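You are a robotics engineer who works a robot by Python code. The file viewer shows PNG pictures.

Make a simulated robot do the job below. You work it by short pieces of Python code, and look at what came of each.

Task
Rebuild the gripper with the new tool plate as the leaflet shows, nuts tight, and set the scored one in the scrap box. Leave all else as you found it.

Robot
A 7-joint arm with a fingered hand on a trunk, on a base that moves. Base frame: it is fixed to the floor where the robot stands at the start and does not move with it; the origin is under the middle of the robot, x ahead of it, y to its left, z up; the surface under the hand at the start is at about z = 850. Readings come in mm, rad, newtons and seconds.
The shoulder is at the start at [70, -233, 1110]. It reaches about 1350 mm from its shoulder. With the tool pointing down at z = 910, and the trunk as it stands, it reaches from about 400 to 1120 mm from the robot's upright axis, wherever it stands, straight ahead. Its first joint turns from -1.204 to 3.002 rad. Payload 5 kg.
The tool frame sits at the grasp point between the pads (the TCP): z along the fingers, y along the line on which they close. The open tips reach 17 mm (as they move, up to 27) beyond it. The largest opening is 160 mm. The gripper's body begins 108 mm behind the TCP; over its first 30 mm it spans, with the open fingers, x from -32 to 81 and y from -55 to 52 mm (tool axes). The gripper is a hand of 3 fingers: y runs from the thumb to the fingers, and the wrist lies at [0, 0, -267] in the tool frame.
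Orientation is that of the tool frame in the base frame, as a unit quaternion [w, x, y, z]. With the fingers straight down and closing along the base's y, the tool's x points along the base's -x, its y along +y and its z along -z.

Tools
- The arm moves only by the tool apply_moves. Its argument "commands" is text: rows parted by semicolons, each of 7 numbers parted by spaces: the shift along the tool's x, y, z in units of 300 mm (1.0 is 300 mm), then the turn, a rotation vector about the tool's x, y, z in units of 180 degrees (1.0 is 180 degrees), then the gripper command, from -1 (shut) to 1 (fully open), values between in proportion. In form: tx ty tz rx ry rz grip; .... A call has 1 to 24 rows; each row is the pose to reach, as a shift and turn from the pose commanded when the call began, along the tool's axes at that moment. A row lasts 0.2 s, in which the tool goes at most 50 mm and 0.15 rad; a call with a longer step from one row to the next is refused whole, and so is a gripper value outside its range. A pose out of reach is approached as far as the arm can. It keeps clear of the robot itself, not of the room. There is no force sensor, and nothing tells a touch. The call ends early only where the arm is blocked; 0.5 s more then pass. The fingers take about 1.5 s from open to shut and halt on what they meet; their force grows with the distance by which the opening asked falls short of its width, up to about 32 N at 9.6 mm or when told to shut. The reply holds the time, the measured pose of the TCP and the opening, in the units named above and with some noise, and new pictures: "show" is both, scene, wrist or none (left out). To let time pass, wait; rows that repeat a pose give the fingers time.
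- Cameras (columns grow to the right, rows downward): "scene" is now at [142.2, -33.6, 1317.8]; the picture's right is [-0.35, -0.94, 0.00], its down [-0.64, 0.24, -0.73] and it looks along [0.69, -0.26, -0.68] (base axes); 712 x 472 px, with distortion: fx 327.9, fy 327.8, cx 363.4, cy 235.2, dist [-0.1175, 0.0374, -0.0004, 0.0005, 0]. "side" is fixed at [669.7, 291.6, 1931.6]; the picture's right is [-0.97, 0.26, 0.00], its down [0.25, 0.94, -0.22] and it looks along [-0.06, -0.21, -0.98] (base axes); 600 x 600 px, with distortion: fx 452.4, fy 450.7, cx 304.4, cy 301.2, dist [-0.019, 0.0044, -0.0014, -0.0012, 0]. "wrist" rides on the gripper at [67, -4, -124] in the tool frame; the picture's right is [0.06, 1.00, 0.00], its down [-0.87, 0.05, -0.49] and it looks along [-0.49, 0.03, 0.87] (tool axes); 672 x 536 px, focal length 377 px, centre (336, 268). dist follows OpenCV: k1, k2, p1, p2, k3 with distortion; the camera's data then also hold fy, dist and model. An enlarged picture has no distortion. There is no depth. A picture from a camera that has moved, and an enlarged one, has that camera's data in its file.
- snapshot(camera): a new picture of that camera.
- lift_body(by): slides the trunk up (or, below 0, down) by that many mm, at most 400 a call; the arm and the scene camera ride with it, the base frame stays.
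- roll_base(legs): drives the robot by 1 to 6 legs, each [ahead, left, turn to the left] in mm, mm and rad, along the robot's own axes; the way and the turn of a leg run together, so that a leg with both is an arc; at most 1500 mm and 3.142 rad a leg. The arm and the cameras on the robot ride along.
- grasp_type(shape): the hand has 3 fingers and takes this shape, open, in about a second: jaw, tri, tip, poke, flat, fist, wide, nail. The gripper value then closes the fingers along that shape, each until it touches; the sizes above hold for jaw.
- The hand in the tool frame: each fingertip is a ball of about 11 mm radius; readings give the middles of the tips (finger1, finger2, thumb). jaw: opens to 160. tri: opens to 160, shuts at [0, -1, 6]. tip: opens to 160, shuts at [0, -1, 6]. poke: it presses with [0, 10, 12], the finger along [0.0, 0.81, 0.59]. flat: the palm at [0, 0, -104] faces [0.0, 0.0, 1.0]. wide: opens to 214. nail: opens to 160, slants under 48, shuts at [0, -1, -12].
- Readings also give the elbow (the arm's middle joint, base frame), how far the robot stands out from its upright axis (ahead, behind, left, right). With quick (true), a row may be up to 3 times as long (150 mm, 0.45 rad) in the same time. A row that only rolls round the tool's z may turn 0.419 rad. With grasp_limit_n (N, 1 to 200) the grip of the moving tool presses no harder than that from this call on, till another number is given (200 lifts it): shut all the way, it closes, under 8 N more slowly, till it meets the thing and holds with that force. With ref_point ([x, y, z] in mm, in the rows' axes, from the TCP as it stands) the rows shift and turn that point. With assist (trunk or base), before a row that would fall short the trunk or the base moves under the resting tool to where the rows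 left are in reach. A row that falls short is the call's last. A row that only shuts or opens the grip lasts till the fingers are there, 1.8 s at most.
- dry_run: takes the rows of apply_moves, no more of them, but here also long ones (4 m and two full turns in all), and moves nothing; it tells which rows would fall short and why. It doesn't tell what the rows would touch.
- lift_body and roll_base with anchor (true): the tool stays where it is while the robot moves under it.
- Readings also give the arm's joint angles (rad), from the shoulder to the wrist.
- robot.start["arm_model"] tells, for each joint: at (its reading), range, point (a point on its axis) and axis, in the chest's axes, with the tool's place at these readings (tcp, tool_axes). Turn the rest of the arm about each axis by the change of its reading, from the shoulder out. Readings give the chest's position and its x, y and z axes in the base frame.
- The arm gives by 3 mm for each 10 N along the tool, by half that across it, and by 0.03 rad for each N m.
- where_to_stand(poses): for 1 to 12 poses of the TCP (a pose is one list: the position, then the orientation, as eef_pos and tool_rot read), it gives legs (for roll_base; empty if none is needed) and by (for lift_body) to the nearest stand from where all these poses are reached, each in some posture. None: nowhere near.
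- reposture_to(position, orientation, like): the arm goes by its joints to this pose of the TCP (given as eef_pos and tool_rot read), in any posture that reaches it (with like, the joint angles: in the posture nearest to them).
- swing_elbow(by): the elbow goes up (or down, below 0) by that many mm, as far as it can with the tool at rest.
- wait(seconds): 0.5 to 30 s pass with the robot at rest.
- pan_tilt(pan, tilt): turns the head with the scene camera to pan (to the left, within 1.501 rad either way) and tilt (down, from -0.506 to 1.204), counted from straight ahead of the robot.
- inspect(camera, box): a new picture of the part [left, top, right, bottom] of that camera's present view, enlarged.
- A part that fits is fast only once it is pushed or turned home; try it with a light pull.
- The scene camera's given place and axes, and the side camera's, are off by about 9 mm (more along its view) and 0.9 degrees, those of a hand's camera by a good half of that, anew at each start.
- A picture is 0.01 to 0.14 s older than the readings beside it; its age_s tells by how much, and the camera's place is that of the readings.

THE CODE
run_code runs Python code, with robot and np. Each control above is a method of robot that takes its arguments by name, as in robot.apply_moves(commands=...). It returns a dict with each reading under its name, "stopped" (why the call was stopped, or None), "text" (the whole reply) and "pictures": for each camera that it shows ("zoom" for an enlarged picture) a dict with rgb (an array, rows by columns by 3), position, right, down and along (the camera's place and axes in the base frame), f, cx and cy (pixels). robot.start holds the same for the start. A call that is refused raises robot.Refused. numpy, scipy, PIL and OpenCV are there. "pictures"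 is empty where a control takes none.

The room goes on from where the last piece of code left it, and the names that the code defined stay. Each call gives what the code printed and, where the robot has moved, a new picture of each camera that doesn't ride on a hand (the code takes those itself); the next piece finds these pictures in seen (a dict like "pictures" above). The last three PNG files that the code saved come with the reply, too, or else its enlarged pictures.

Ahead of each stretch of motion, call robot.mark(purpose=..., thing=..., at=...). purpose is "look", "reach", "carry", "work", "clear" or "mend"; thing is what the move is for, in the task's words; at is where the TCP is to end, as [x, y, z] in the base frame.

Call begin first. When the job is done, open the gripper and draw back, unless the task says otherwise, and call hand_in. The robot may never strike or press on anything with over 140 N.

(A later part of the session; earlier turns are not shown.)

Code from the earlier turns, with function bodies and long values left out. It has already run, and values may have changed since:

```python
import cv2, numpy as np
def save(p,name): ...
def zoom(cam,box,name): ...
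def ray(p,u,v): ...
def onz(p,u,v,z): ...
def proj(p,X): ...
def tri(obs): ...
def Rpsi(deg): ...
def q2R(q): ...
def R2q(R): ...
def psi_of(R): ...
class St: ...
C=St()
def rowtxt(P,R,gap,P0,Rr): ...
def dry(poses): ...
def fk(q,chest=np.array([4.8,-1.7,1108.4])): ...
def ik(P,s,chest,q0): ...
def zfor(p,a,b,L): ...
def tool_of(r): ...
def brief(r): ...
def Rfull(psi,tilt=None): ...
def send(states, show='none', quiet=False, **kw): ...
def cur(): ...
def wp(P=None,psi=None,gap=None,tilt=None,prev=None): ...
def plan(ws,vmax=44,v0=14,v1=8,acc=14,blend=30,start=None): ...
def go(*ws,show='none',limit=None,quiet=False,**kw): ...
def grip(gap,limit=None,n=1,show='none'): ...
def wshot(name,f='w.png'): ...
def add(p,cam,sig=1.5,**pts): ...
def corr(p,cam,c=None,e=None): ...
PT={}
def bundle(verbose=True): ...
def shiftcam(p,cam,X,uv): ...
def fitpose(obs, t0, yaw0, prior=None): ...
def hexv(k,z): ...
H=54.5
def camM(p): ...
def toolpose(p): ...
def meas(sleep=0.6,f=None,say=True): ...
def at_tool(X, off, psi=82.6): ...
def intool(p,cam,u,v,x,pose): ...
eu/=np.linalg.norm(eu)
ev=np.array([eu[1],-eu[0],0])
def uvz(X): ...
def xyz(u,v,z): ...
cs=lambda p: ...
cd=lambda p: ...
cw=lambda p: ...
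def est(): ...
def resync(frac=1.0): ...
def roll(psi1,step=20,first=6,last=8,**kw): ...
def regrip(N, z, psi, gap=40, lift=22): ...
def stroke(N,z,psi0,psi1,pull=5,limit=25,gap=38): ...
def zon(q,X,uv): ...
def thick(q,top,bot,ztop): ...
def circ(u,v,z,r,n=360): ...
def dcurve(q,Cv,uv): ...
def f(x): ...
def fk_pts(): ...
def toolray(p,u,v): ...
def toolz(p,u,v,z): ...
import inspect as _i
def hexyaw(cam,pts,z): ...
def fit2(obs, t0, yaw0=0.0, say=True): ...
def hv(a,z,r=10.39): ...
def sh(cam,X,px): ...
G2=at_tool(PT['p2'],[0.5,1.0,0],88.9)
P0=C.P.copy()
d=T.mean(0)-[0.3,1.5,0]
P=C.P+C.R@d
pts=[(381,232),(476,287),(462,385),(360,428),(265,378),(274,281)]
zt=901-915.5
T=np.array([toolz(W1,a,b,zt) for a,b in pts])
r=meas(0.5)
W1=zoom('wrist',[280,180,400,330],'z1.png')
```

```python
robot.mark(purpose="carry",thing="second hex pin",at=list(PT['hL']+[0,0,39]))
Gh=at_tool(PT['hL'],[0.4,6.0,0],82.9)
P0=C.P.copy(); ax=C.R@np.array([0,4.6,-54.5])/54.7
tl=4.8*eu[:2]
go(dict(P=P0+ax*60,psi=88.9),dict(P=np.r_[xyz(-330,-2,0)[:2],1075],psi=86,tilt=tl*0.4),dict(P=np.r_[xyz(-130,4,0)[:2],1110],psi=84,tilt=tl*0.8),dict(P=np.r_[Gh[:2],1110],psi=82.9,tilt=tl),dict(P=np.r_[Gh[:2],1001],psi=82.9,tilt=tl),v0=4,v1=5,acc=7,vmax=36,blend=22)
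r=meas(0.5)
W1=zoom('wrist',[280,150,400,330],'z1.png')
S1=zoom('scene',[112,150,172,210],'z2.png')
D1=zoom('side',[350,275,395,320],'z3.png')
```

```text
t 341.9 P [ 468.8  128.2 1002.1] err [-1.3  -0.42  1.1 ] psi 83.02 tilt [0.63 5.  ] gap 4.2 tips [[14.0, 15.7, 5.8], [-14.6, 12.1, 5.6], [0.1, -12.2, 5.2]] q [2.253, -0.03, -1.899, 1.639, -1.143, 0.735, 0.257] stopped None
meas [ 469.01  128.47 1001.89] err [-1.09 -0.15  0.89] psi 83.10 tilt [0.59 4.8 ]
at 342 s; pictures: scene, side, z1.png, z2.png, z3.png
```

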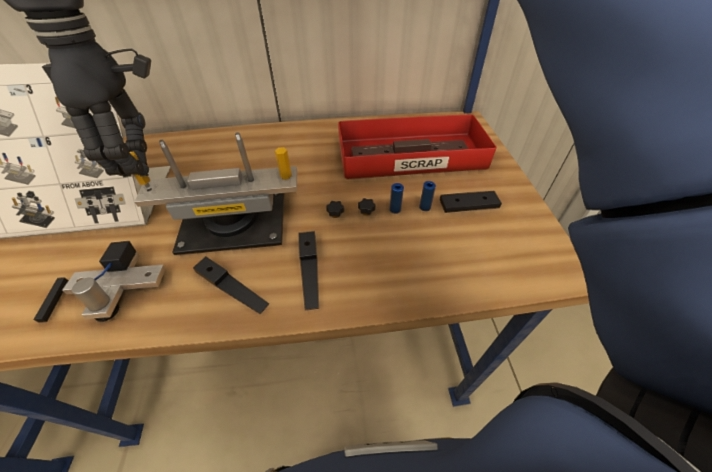

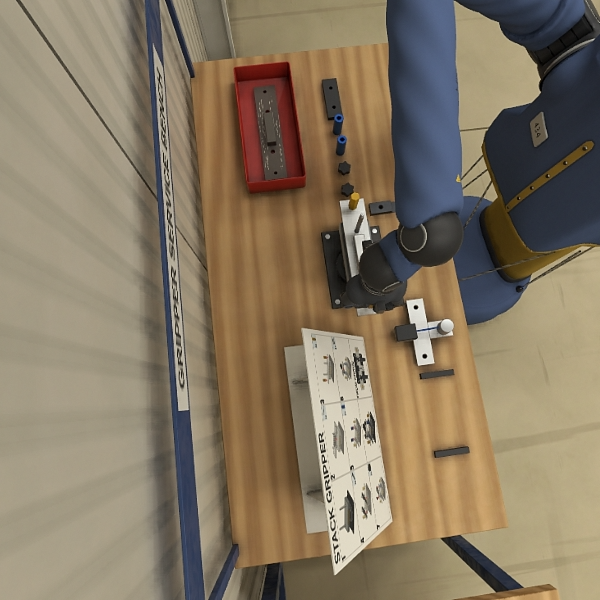

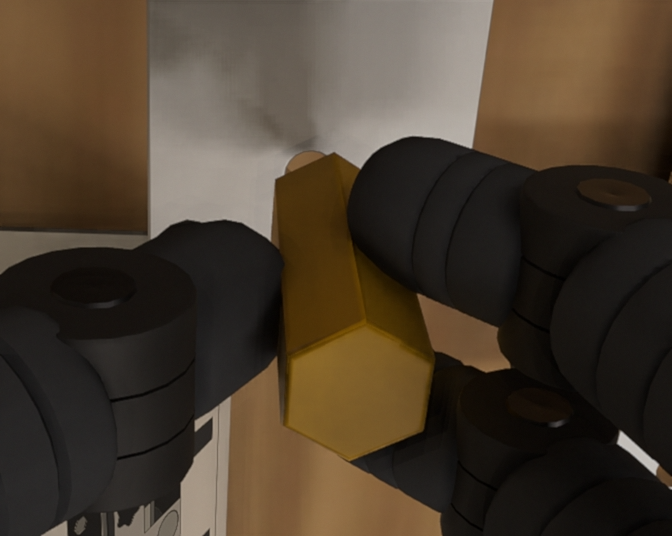

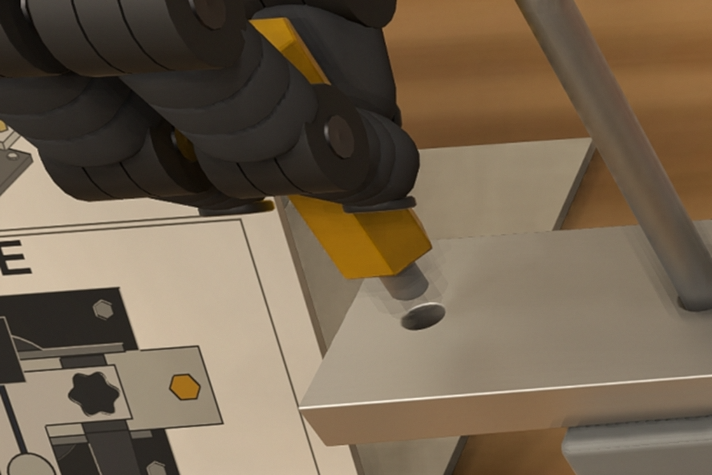

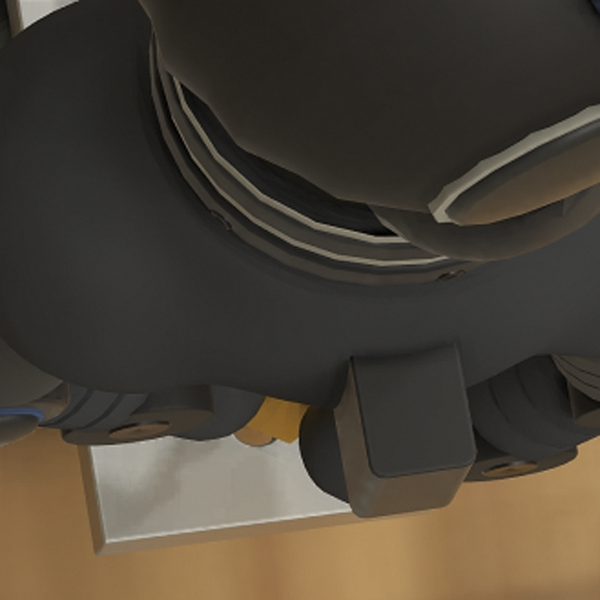

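```python
h=PT['hL']
print(proj(cw(W1),h),proj(cs(S1),h),proj(cd(D1),h))
cW=sh(cw(W1),h,(309.5,174)); cS=sh(cs(S1),h,(423,316))
obs=[(cW,hv(180,54.5),(365,321)),(cW,hv(240,54.5),(435,353)),(cW,hv(300,54.5),(425,430)),(cW,hv(0,54.5),(351,461)),(cW,hv(60,54.5),(282,424)),(cW,hv(120,54.5),(286,355)),
(cW,hv(180,0),(334,153)),(cW,hv(120,0),(276,179)),
(cS,hv(300,0),(346,278)),(cS,hv(240,0),(396,275)),(cS,hv(180,0),(432,248)),(cS,hv(120,54.5),(286,17)),(cS,hv(180,54.5),(298,38)),(cS,hv(240,54.5),(280,52))]
x,F=fit2(obs,[122,0,962])
print('peg end',F([0,0,-9.5])-uvz(h), proj(cS,xyz(*F([0,0,-9.5]))))
for o in obs[8:]: print(proj(cS,xyz(*F(o[1]))),o[2])
print([proj(cW,h+5*np.cos(a)*eu+5*np.sin(a)*ev) for a in np.radians([180,135,90])])
print([uvz(onz(cW,a,b,944.5)).round(1) for a,b in [(149,10),(149,225),(491,10),(474,140)]])
```

```text
[310.44 174.94] [423.15 317.  ] [257.8  417.43]
pos [120.63  -2.44 964.72] lean u,v [-0.38  2.4 ] yaw -5.7 rms mm 1.14 max 4.24
peg end [-1.6  -2.94 10.73] [402.12 287.49]
[345.34 280.65] (346, 278)
[396.72 274.35] (396, 275)
[431.56 247.15] (432, 248)
[287.38  12.72] (286, 17)
[303.21  32.67] (298, 38)
[263.74  59.06] (280, 52)
[array([311.33, 147.38]), array([290.93, 154.46]), array([281.64, 172.95])]
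[array([ 94.8,  28.4, 944.5]), array([133.3,  28.6, 944.5]), array([ 91.9, -28.6, 944.5]), array([114.7, -28.9, 944.5])]
at 342 s; pictures: none, as the robot has not moved
```

```python
cW=sh(cw(W1),h,(309.7,175.5))
obs=[(cW,)+o[1:] for o in obs[:8]]+obs[8:11]
x,F=fit2(obs,[122,0,962])
print('peg end',F([0,0,-9.5])-uvz(h), proj(cS,xyz(*F([0,0,-9.5]))))
print([proj(cS,xyz(*F([4*np.cos(a),4*np.sin(a),-9.5]))).round() for a in np.radians([0,90,180,225,270,315])])
S2=zoom('scene',[137,176,157,196],'z2.png')
```

```text
pos [120.49  -1.58 964.46] lean u,v [0.5  1.24] yaw -0.6 rms mm 0.22 max 0.5
peg end [-1.89 -1.89 10.46] [405.55 285.32]
[array([387., 287.]), array([411., 274.]), array([424., 284.]), array([415., 292.]), array([400., 296.]), array([388., 294.])]
at 342 s; pictures: z2.png
```

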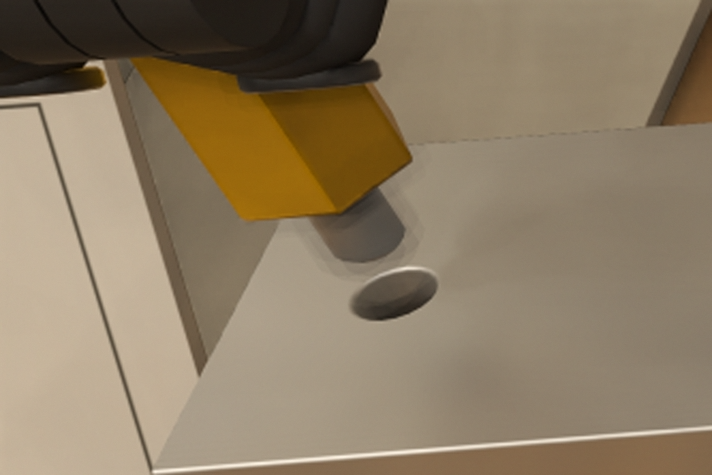

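```python
P=C.P+1.8*eu+1.6*ev+np.array([0,0,-8.5])
go(dict(P=P,psi=82.9,tilt=tl),v0=4,v1=3,vmax=5)
r=meas(0.4)
S2=zoom('scene',[137,176,157,196],'z2.png')
W1=zoom('wrist',[280,150,400,330],'z1.png')
```

```text
t 342.8 P [471.2 131.4 994.1] err [-0.71  1.19  1.6 ] psi 83.11 tilt [0.61 4.67] gap 4.3 tips [[14.0, 15.7, 5.8], [-14.6, 12.1, 5.6], [0.1, -12.2, 5.2]] q [2.243, -0.035, -1.902, 1.637, -1.14, 0.724, 0.258] stopped None
meas [470.01 131.24 993.75] err [-1.9   1.03  1.25] psi 83.11 tilt [0.72 4.89]
at 343 s; pictures: scene, side, z2.png, z1.png
```

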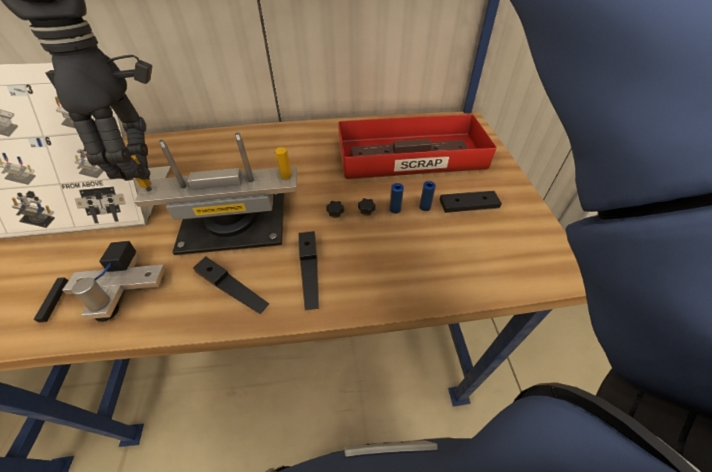

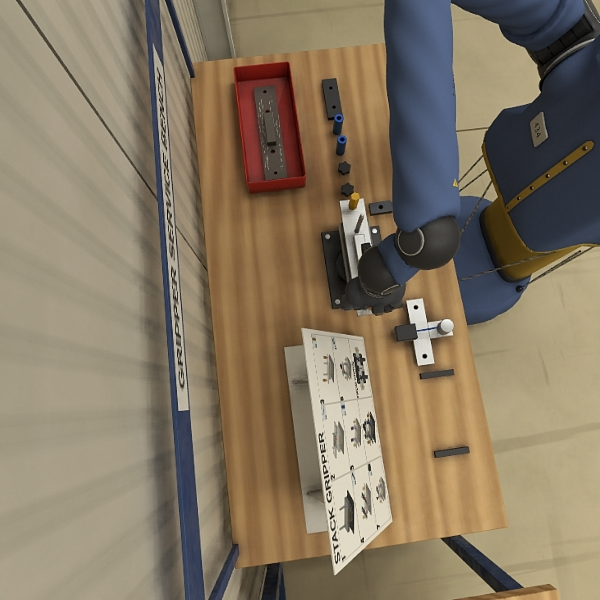

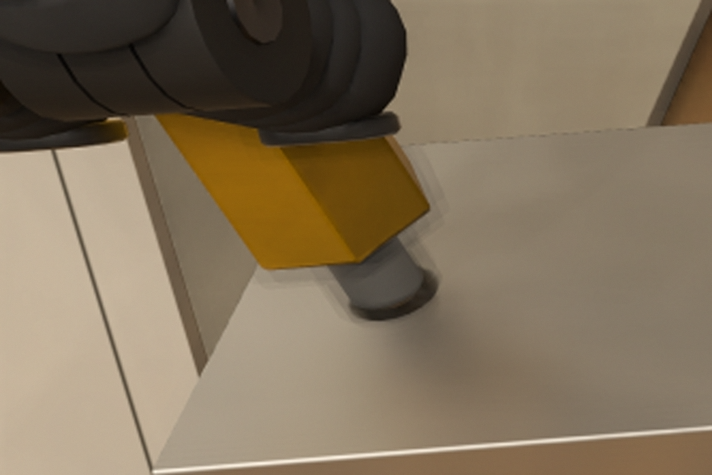

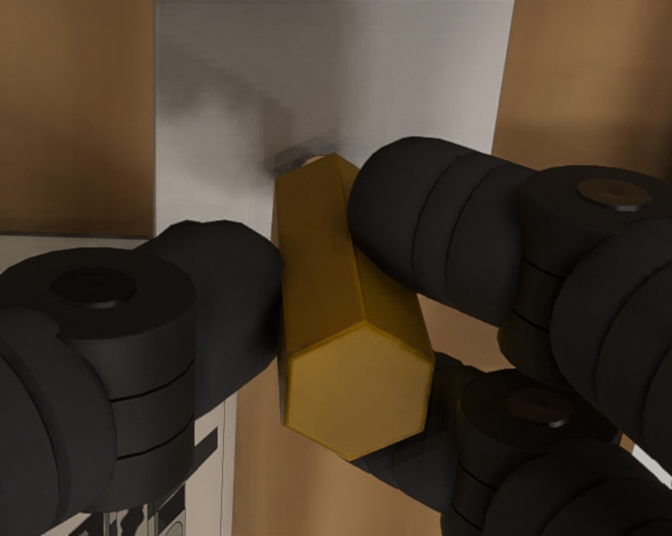

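```python
cW=sh(cw(W1),h,(321,180.5)); cS=sh(cs(S2),h,(394,293.5))
print([uvz(onz(cW,a,b,944.5)).round(1) for a,b in [(154,10),(154,225),(513,10),(495,150)]])
obs=[(cW,)+o[1:] for o in obs[:8]]+[(cS,hv(300,0),(265,270)),(cS,hv(240,0),(359,262)),(cS,hv(180,0),(429,209))]
x,F=fit2(obs,[122,0,955])
e=F([0,0,-9.5])-uvz(h); print('peg end',e)
if np.hypot(e[0],e[1])<1.3:
    P=C.P-0.6*e[0]*eu-0.6*e[1]*ev; P[2]=C.P[2]-(e[2]+9.5)-1.3
    go(dict(P=P,psi=82.9,tilt=tl),v0=3,v1=3,vmax=4)
    r=meas(0.3)
    S2=zoom('scene',[137,176,157,196],'z2.png')
```

```text
[array([ 94.9,  28.3, 944.5]), array([131.6,  28.5, 944.5]), array([ 92. , -28.8, 944.5]), array([115.6, -29.4, 944.5])]
pos [122.78  -0.34 956.45] lean u,v [0.27 1.39] yaw -0.7 rms mm 0.22 max 0.48
peg end [ 0.43 -0.67  2.45]
t 344.1 P [470.3 130.3 982.8] err [-1.98  0.4   3.55] psi 83.11 tilt [0.69 4.75] gap 4.9 tips [[14.0, 15.7, 5.8], [-15.6, 11.2, 6.8], [0.2, -11.9, 5.1]] q [2.234, -0.037, -1.915, 1.644, -1.119, 0.71, 0.271] stopped None
meas [471.16 130.98 982.69] err [-1.12  1.07  3.44] psi 83.25 tilt [0.73 4.93]
at 344 s; pictures: scene, side, z2.png
```

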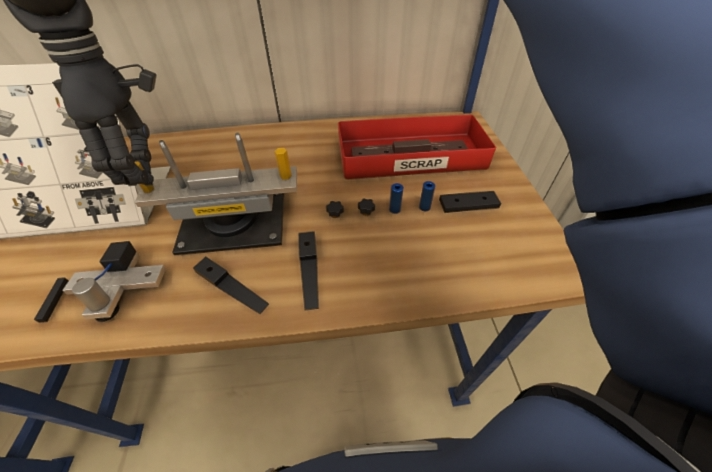

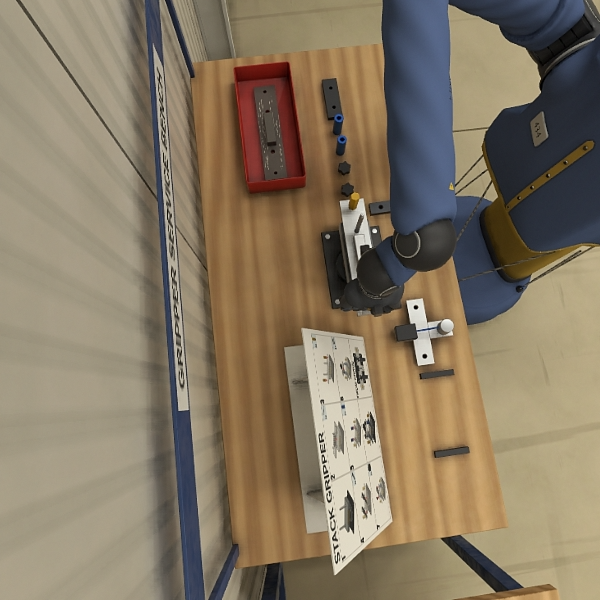

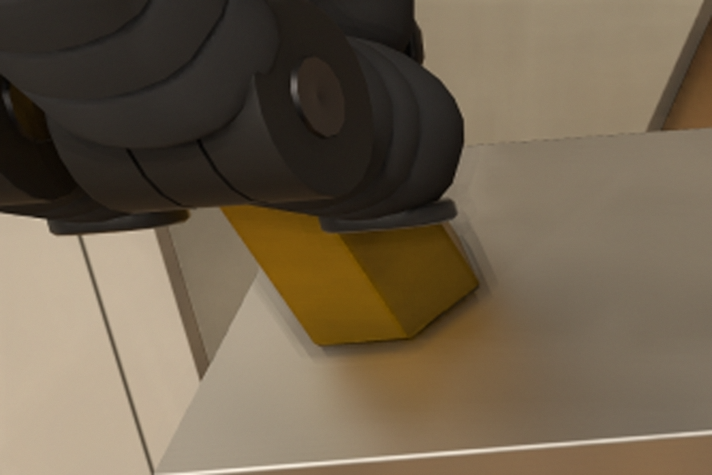

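```python
Wf=robot.snapshot(camera='wrist')['pictures']['wrist']
def toolx(p,u,v,x):
    a=toolz(p,u,v,0.); b=toolz(p,u,v,50.); t=(x-a[0])/(b[0]-a[0]); return a+t*(b-a)
for nm,(u,v),x in [('gap22 th DIP',(238,247),12),('th PIP',(115,290),13.5),('f DIP',(447,217),27),('f PIP',(540,272),28.5),
                   ('gap37 th DIP',(212,247),12),('th PIP',(90,294),13.5),('f DIP',(467,218),27),('f PIP',(562,276),28.5),
                   ('th DIP outer edge gap22',(203,251),12),('inner',(272,246),12)]:
    print(nm,toolx(Wf,u,v,x).round(1))
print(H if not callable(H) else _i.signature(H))
print(dry([(xyz(12,-130,869),223.3),(xyz(60,-11,1070),172.9),(xyz(60,-11,985),172.9)]))
```

```text
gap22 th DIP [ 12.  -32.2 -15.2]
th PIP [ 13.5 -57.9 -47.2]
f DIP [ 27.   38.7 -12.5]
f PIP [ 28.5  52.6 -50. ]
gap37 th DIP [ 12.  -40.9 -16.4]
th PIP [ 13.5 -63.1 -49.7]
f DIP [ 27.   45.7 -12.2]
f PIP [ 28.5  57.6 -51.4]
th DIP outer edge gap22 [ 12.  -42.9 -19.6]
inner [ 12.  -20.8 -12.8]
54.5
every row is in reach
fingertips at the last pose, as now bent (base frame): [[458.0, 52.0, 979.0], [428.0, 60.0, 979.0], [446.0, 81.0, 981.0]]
at 344 s; pictures: scene, side
```

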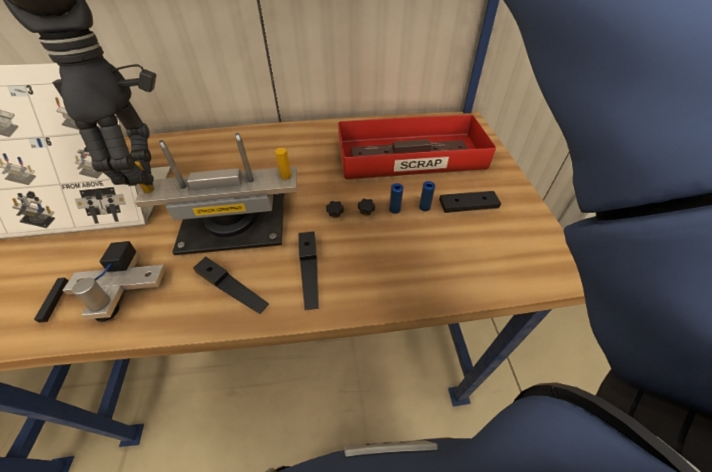

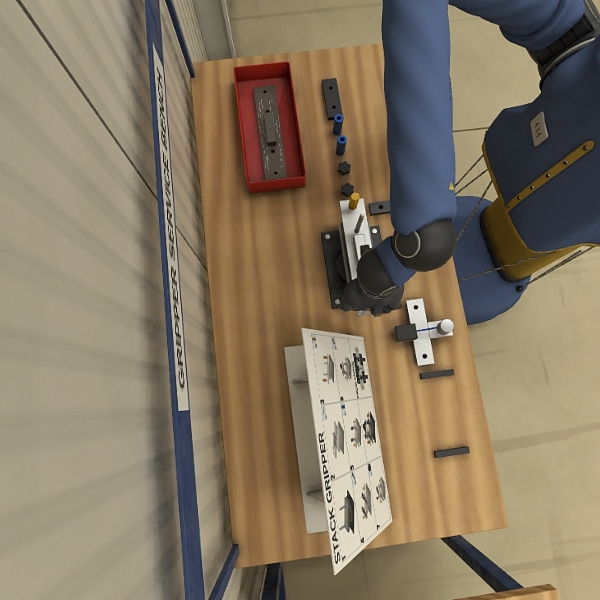

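```python
robot.mark(purpose="clear",thing="second hex pin",at=list(C.P+[0,0,70]))
P0=C.P.copy()
go(dict(P=P0+[0,0,2.5],psi=82.9,tilt=tl),v0=3,v1=3,quiet=True)
grip(36)
b=np.array([96.1,79.4])/124.66
g=np.array([20.5,-123.3])-11*b
psiL=172.9+np.degrees(np.arctan2(b[0],b[1])); print(g,psiL)
robot.mark(purpose="reach",thing="left finger",at=list(xyz(g[0],g[1],869.5)))
go(dict(P=P0+[0,0,55],psi=82.9,gap=36,tilt=tl*0.8),dict(P=xyz(110,-40,1062),psi=105,gap=42,tilt=[0,0]),dict(P=xyz(45,-120,1030),psi=175,gap=50,tilt=[0,0]),dict(P=xyz(g[0],g[1],950),psi=psiL,gap=50,tilt=[0,0]),dict(P=xyz(g[0],g[1],897),psi=psiL,gap=50,tilt=[0,0]),v0=8,v1=6,blend=18)
r=meas(0.4,f='w.png')
S1=zoom('scene',[120,130,320,260],'z2.png')
```

```text
t 345.7 P [470.  130.6 981.9] err [-2.28  0.7   0.15] psi 83.11 tilt [0.69 4.75] gap 36.5 tips [[14.8, 30.2, 5.5], [-14.9, 29.0, 6.8], [0.1, -29.9, 4.9]] q [2.232, -0.037, -1.913, 1.648, -1.121, 0.709, 0.272] stopped None
[  12.02 -130.31] 223.33571003691677
t 350.8 P [320.1  36.5 898.6] err [-0.95  0.84  1.6 ] psi -136.67 tilt [ 0.15 -0.06] gap 48.0 tips [[15.7, 34.7, 6.7], [-14.9, 35.9, 6.7], [0.1, -36.8, 4.9]] q [2.428, 0.014, -2.065, 2.182, -0.709, 0.459, -1.745] stopped None
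meas [318.33  34.73 898.01] err [-2.72 -0.93  1.01] psi -136.58 tilt [-0.    0.01]
at 351 s; pictures: scene, side, w.png, z2.png
```

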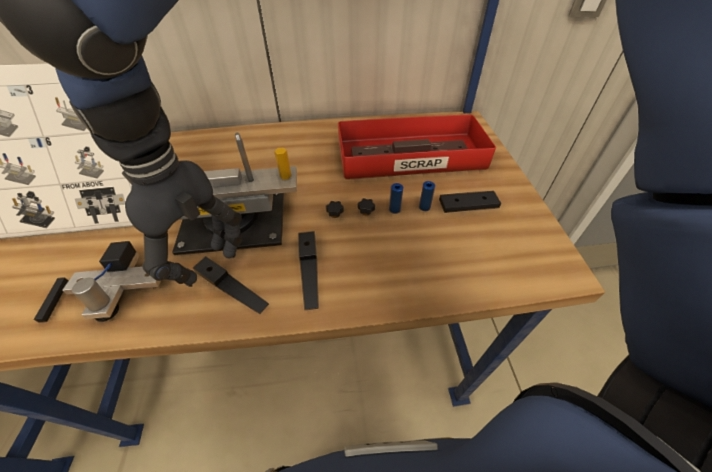

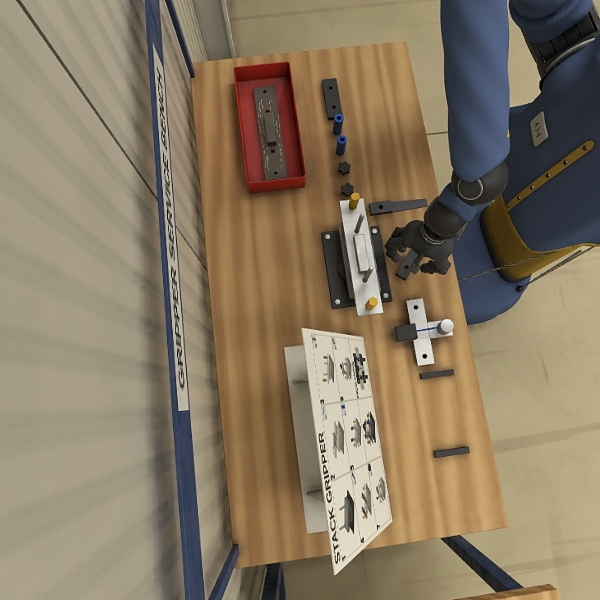

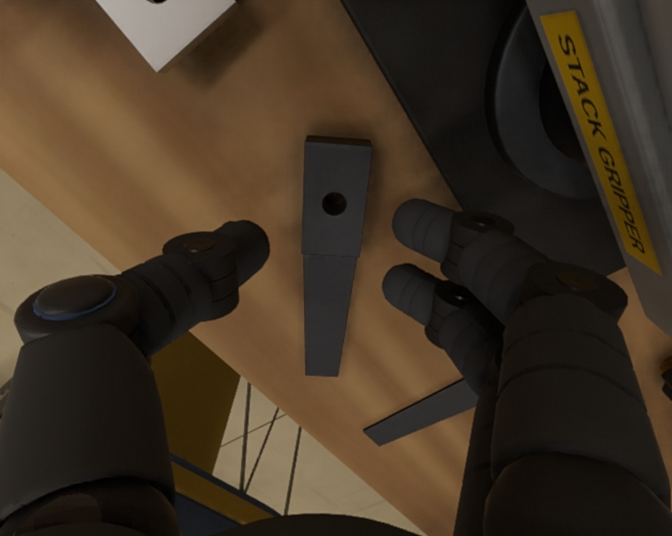

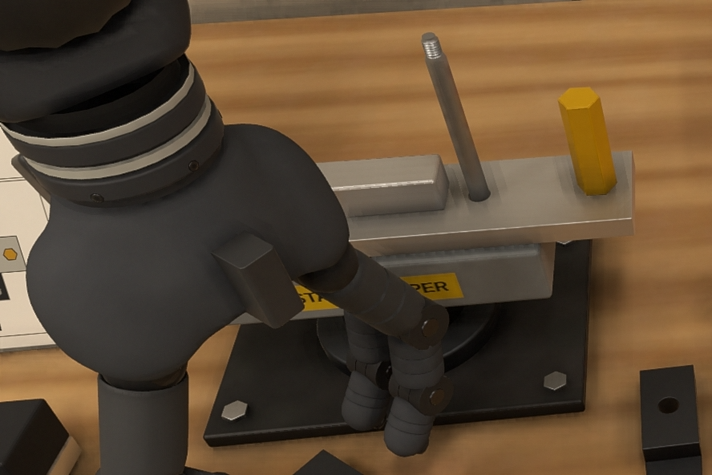

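```python
W1=zoom('wrist',[270,110,480,390],'z1.png')
```

```text
at 351 s; pictures: z1.png
```

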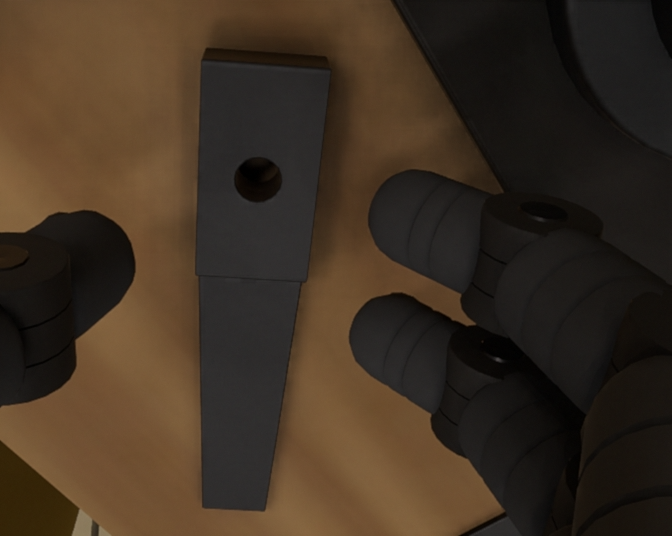

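```python
zt=898.3-862
for nm,p,z in [('hole',(258.5,179),zt),('BL',(202,61),zt),('BR',(330,69),zt),('FR',(307,281),zt),('FL',(196,274),zt),('tL',(203,508),zt+11.5),('tR',(265,511),zt+11.5),('b0',(206,48),zt+13.7),('b1',(326,57),zt+13.7),('foot',(394,2),zt+13.7),('foot',(503,190),zt+13.7),('foottop',(403,2),zt+5),('foottop',(511,188),zt+5)]:
    print(nm,toolz(W1,p[0],p[1],z).round(1))
```

```text
hole [11.1  1.2 36.3]
BL [ 38.2 -13.4  36.3]
BR [38.4 15.6 36.3]
FR [-16.4  15.9  36.3]
FL [-16.4 -13.6  36.3]
tL [-113.8   -9.9   47.8]
tR [-113.7   11.6   47.8]
b0 [ 38.4 -13.5  50. ]
b1 [38.3 15.8 50. ]
foot [51.8 30.3 50. ]
foot [ 7.4 66.8 50. ]
foottop [53.  30.8 41.3]
foottop [11.2 65.5 41.3]
at 351 s; pictures: none, as the robot has not moved
```

```python
P=C.P+C.R@np.array([0.1,1.4,0]); P[2]=868.6
go(dict(P=P,psi=psiL,gap=45),v0=8,v1=3,vmax=10,acc=4)
grip(0,200)
r=meas(0.3)
W1=zoom('wrist',[260,130,420,410],'z1.png')
S1=zoom('scene',[160,230,280,320],'z2.png')
```

```text
t 352.1 P [320.   34.8 868.1] err [-2.09  0.09 -0.5 ] psi -136.67 tilt [ 0.15 -0.06] gap 44.7 tips [[15.3, 32.7, 5.1], [-15.1, 34.3, 7.0], [0.6, -34.9, 5.3]] q [2.384, -0.003, -2.087, 2.189, -0.709, 0.403, -1.744] stopped None
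t 353.0 P [319.6  35.1 868.4] err [-2.49  0.39 -0.2 ] psi -136.67 tilt [0.21 0.08] gap 25.1 tips [[14.9, 23.4, 6.9], [-15.3, 24.1, 7.1], [-0.2, -25.9, 4.9]] q [2.384, -0.002, -2.087, 2.189, -0.707, 0.403, -1.745] stopped None
meas [319.64  34.24 868.38] err [-2.45 -0.47 -0.22] psi -136.59 tilt [0.18 0.04]
at 353 s; pictures: scene, side, z1.png, z2.png
```

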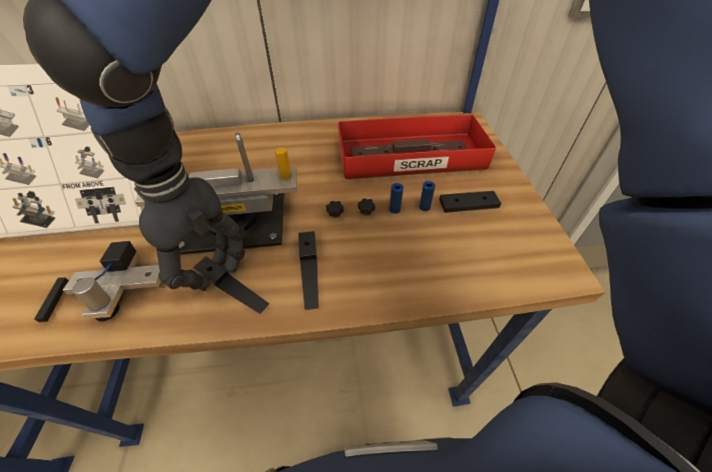

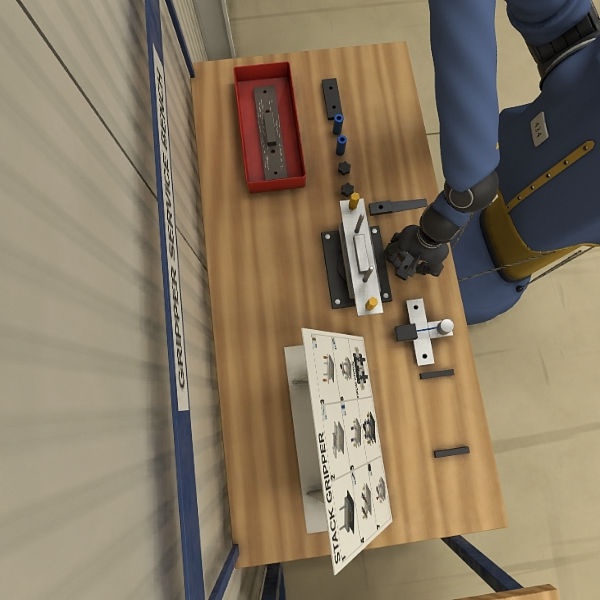

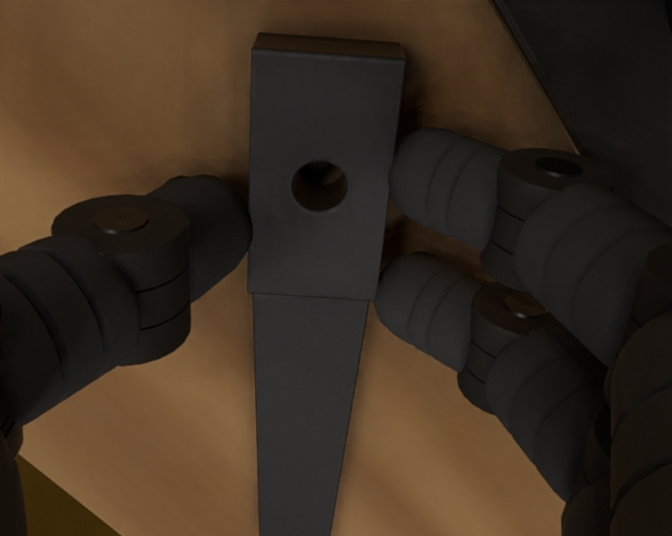

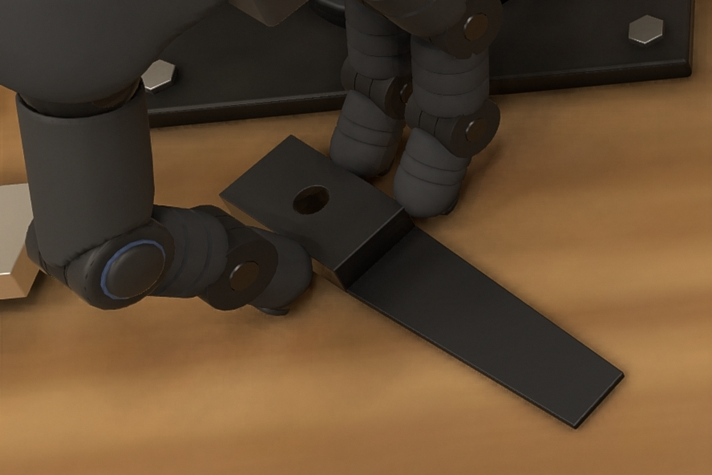

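```python
robot.mark(purpose="carry",thing="left finger",at=list(xyz(60,-11,985)))
WL0=W1
go(dict(P=C.P+[0,0,22],psi=psiL),v0=4,v1=6,vmax=8,acc=3)
r=meas(0.5)
W1=zoom('wrist',[260,130,420,410],'z1.png')
S1=zoom('scene',[160,220,280,310],'z2.png')
```

```text
t 354.4 P [321.8  34.2 890.5] err [-0.29 -0.51 -0.1 ] psi -136.67 tilt [ 0.15 -0.06] gap 24.6 tips [[15.4, 23.7, 6.3], [-15.0, 22.7, 5.4], [-0.6, -22.6, 4.0]] q [2.417, 0.012, -2.077, 2.183, -0.705, 0.442, -1.749] stopped None
meas [322.04  33.81 889.96] err [-0.05 -0.9  -0.64] psi -136.54 tilt [ 0.05 -0.12]
at 354 s; pictures: scene, side, z1.png, z2.png
```

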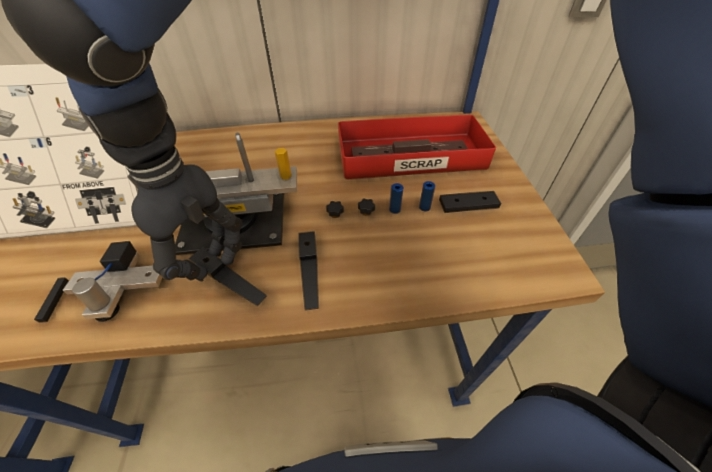

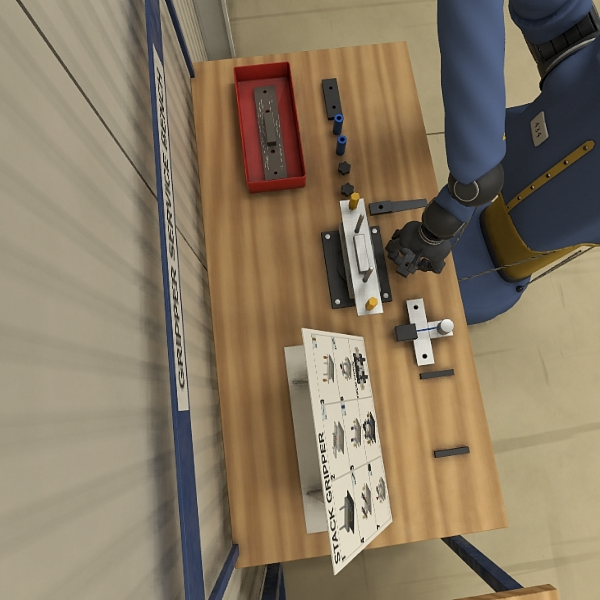

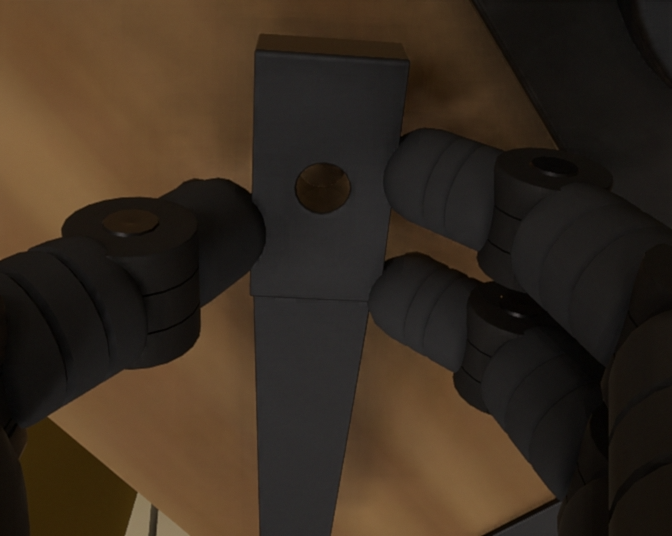

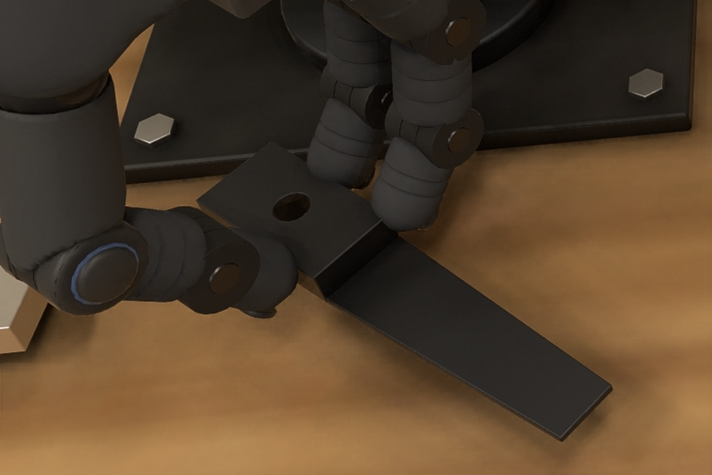

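```python
import cv2
WL1=W1
r=robot.wait(seconds=2); print(r['text'][:700])
W1=zoom('wrist',[260,130,420,410],'z1.png')
def flow(a,b,pts,w=14):
    A=cv2.cvtColor(a['rgb'],cv2.COLOR_RGB2GRAY).astype(np.float32);B=cv2.cvtColor(b['rgb'],cv2.COLOR_RGB2GRAY).astype(np.float32)
    o=[]
    for x,y in pts:
        t=A[y-w:y+w,x-w:x+w]; s=B[y-w-10:y+w+10,x-w-10:x+w+10]
        m=cv2.matchTemplate(s,t,cv2.TM_CCOEFF_NORMED); _,mx,_,l=cv2.minMaxLoc(m); o.append((l[0]-10,l[1]-10,round(mx,2)))
    return o
print(flow(WL1,W1,[(255,51),(409,60),(250,295),(322,188),(130,222),(553,166)],20))
```

```text
time: 356.4
eef_pos: [321.8, 34.1, 890.4]
tool_rot: [-0.001, 0.929, 0.369, 0.001]
finger_gap: 24.6
shape: jaw
fingertips: [[15.4, 23.7, 6.3], [-15.0, 22.7, 5.4], [-0.6, -22.6, 4.0]]
joint angles: [2.417, 0.012, -2.077, 2.183, -0.707, 0.442, -1.749]
elbow: [287.5, -312.0, 1518.9]
trunk travel left (down, up): [-500.0, 440.0]
robot x, y, heading: [-162.1, -109.8, -0.001]
stands out: [560.0, 280.0, 280.0, 317.0]
chest position: [-163.2, -107.4, 1109.9]
chest axes: [[1.0, 0.0008, -0.0037], [-0.0008, 1.0, 0.0013], [0.0037, -0.0013, 1.0]]
head pan, tilt: [-0.248, 0.852]
[(0, 0, 1.0), (0, 0, 0.99), (0, 0, 1.0), (0, 0, 0.96), (0, 0, 0.99), (0, 0, 0.99)]
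at 356 s; pictures: scene, side, z1.png
```

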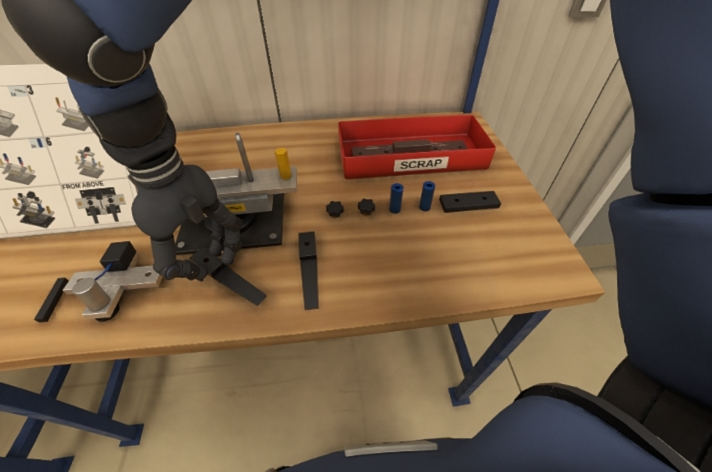

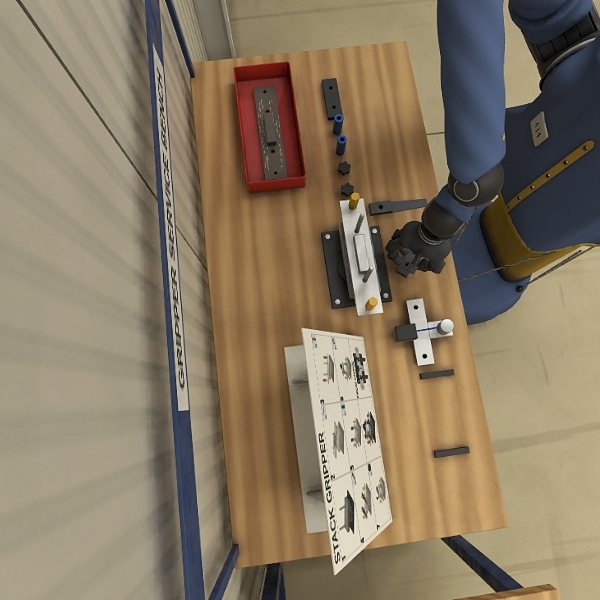

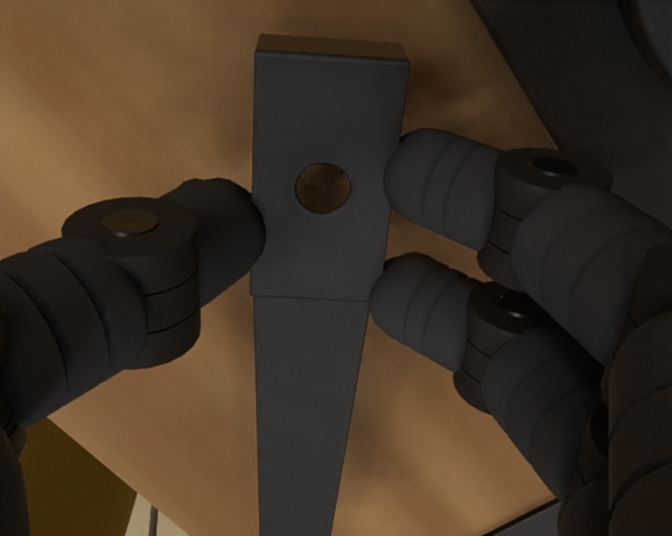

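```python
ho=toolz(W1,322.5,188,6.6); print(ho)
Gs=at_tool(PT['studL'],[ho[0],ho[1],0],172.9); print(uvz(Gs))
go(dict(P=xyz(14,-125,1000),psi=210),dict(P=xyz(35,-80,1078),psi=190),dict(P=np.r_[Gs[:2],1080],psi=172.9),dict(P=np.r_[Gs[:2],1065],psi=172.9),v0=5,v1=3,vmax=24,acc=5,blend=16)
r=meas(0.5)
W1=zoom('wrist',[260,130,420,410],'z1.png')
S1=zoom('scene',[110,90,220,200],'z2.png')
W2=zoom('wrist',[300,195,375,255],'z3.png')
```

```text
[11.66  0.68  6.6 ]
[  60.64  -11.64 1038.08]
t 360.4 P [ 444.3   69.8 1065.4] err [-0.52  0.56  0.4 ] psi 173.12 tilt [-0.11  0.12] gap 24.5 tips [[15.4, 23.7, 6.3], [-15.0, 22.7, 5.4], [-0.6, -22.6, 4.0]] q [2.499, 0.035, -2.028, 1.805, -0.929, 0.806, -1.201] stopped None
meas [ 443.72   68.67 1066.3 ] err [-1.1  -0.56  1.3 ] psi 173.12 tilt [-0.16  0.18]
at 360 s; pictures: scene, side, z1.png, z2.png, z3.png
```

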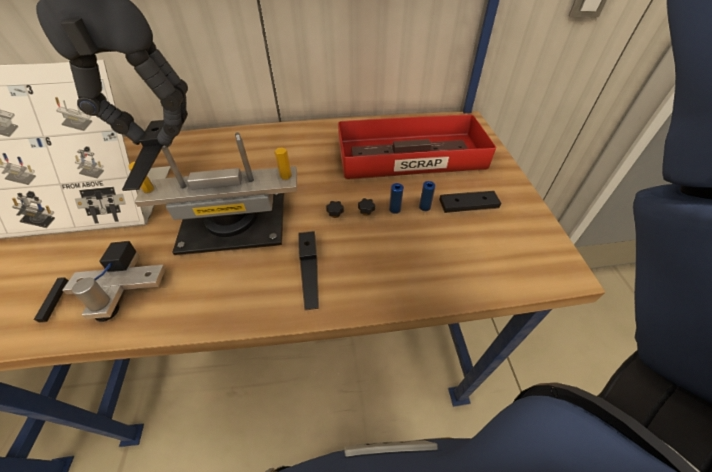

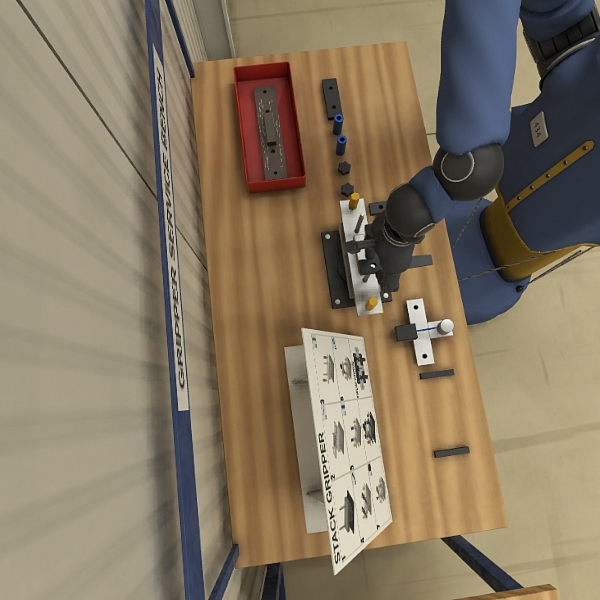

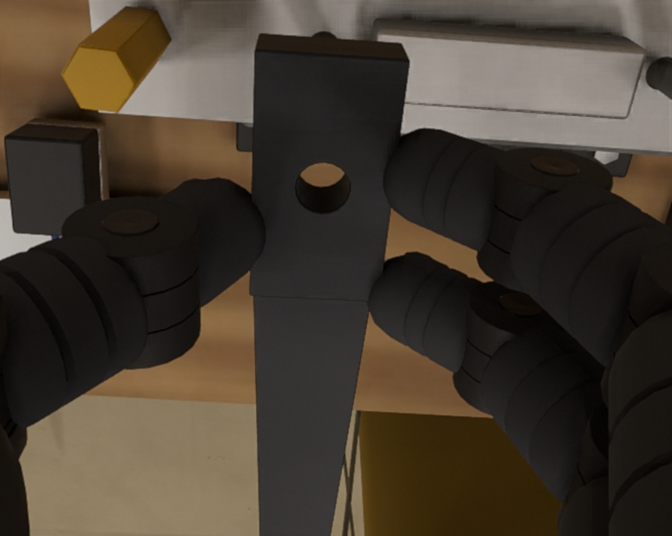

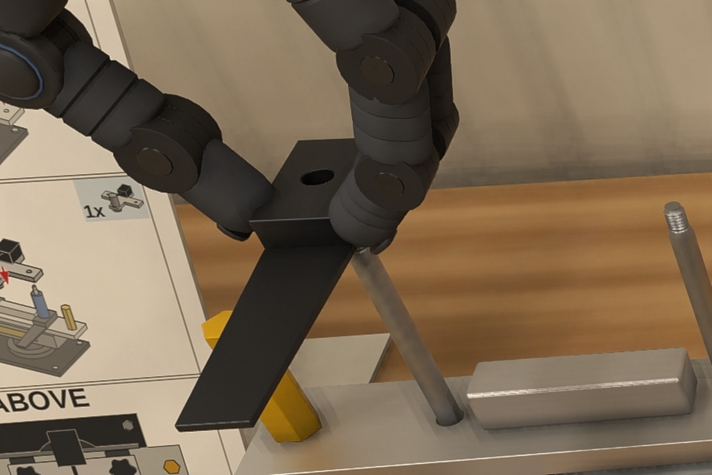

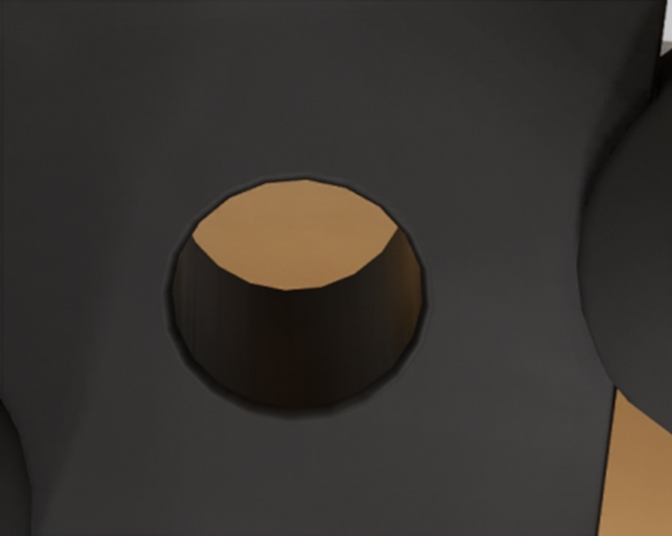

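```python
D1=zoom('side',[352,246,392,286],'z1.png')
D2=zoom('side',[345,225,445,325],'z2.png')
print(proj(cd(D1),PT['studL']),proj(cs(S1),PT['studL']),proj(cs(S1),PT['studR']))
```

```text
[289.58 329.15] [347.03 226.09] [672.93 205.47]
at 360 s; pictures: z1.png, z2.png
```

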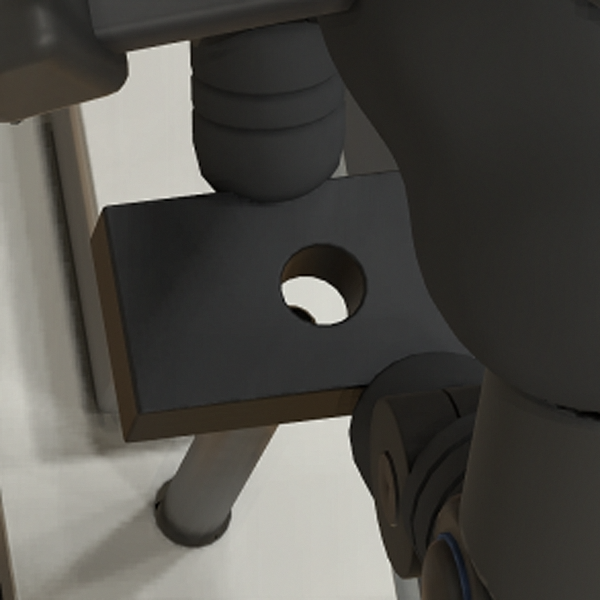

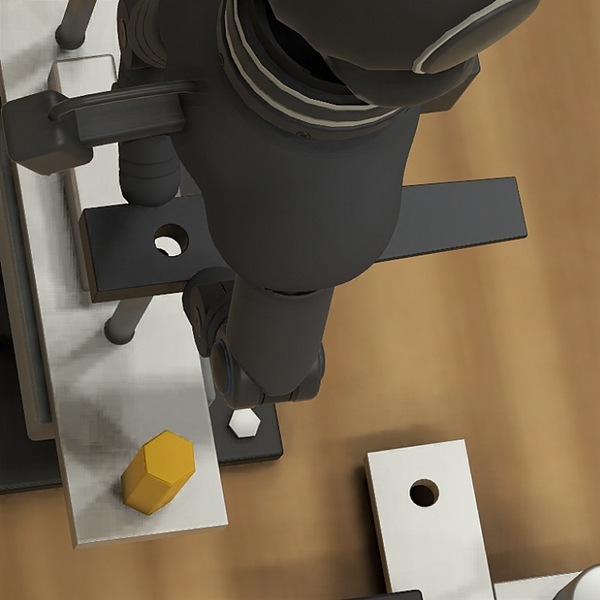

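```python
st=PT['studL']
cD=sh(cd(D1),st,(292,328.5)); dpos=np.array(cD['position'])-np.array(cd(D1)['position'])
cD2=dict(cd(D2)); cD2['position']=np.array(cD2['position'])+dpos
cS=sh(cs(S1),PT['studR'],(672,205)); cW=cw(W1)
obs=[(cD,(-14.7,27.5,13.7),(106,208)),(cD,(14.7,27.5,13.7),(139,413)),(cD,(14.7,27.5,0),(124,443)),(cD,(-14.7,27.5,0),(90,239)),(cD,(0,0,13.7),(323.5,285)),
(cD2,(-11,-124.7,2.2),(515,177)),(cD2,(11,-124.7,2.2),(527,236)),
(cS,(14.7,27.5,13.7),(298,141)),(cS,(14.7,-27.5,13.7),(250,220)),(cS,(11,-124.7,2.2),(177,425)),(cS,(-11,-124.7,2.2),(255,424)),(cS,(0,0,13.7),(317,177))]
x,F=fit2(obs,[60,0,1045]); print(F([0,0,0])-uvz(st), uvz(st))
obsW=[(cW,(14.7,27.5,13.7),(255,51)),(cW,(-14.7,27.5,13.7),(409,60)),(cW,(14.7,-27.5,13.7),(250,295)),(cW,(0,0,13.7),(322.5,188)),(cW,(14.7,27.5,0),(260,35)),(cW,(-14.7,27.5,0),(403,43))]
x2,F2=fit2(obs+obsW,[60,0,1045])
print(uvz(onz(cW,323,32,944.5)))
```

```text
pos [  60.48   -0.73 1044.91] lean u,v [-1.74 -0.34] yaw -0.3 rms mm 0.33 max 0.86
[ 0.51 -0.76  6.83] [  59.97    0.03 1038.08]
pos [  60.05   -0.95 1045.12] lean u,v [-1.46 -0.4 ] yaw -0.1 rms mm 0.46 max 1.01
[ 60.34   5.4  944.5 ]
at 360 s; pictures: none, as the robot has not moved
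```

```python
tlf=-1.6*ev[:2]+0.35*eu[:2]
P=C.P+0.1*eu+0.9*ev
go(dict(P=P+[0,0,-4],psi=172.9,tilt=tlf),dict(P=P+[0,0,-27],psi=172.9,tilt=tlf),v0=3,v1=5,vmax=5,acc=2)
r=meas(0.3)
D1=zoom('side',[350,250,390,290],'z1.png')
W1=zoom('wrist',[260,130,420,410],'z2.png')
```

```text
t 362.3 P [ 444.6   69.  1038.2] err [-1.13 -0.23  0.2 ] psi 173.12 tilt [-1.35  0.54] gap 24.4 tips [[15.4, 23.7, 6.3], [-15.0, 22.7, 5.4], [-0.4, -22.9, 5.7]] q [2.477, 0.012, -2.049, 1.815, -0.913, 0.782, -1.185] stopped None
meas [ 442.96   68.88 1037.81] err [-2.77 -0.34 -0.19] psi 173.07 tilt [-1.48  0.48]
at 362 s; pictures: scene, side, z1.png, z2.png
```

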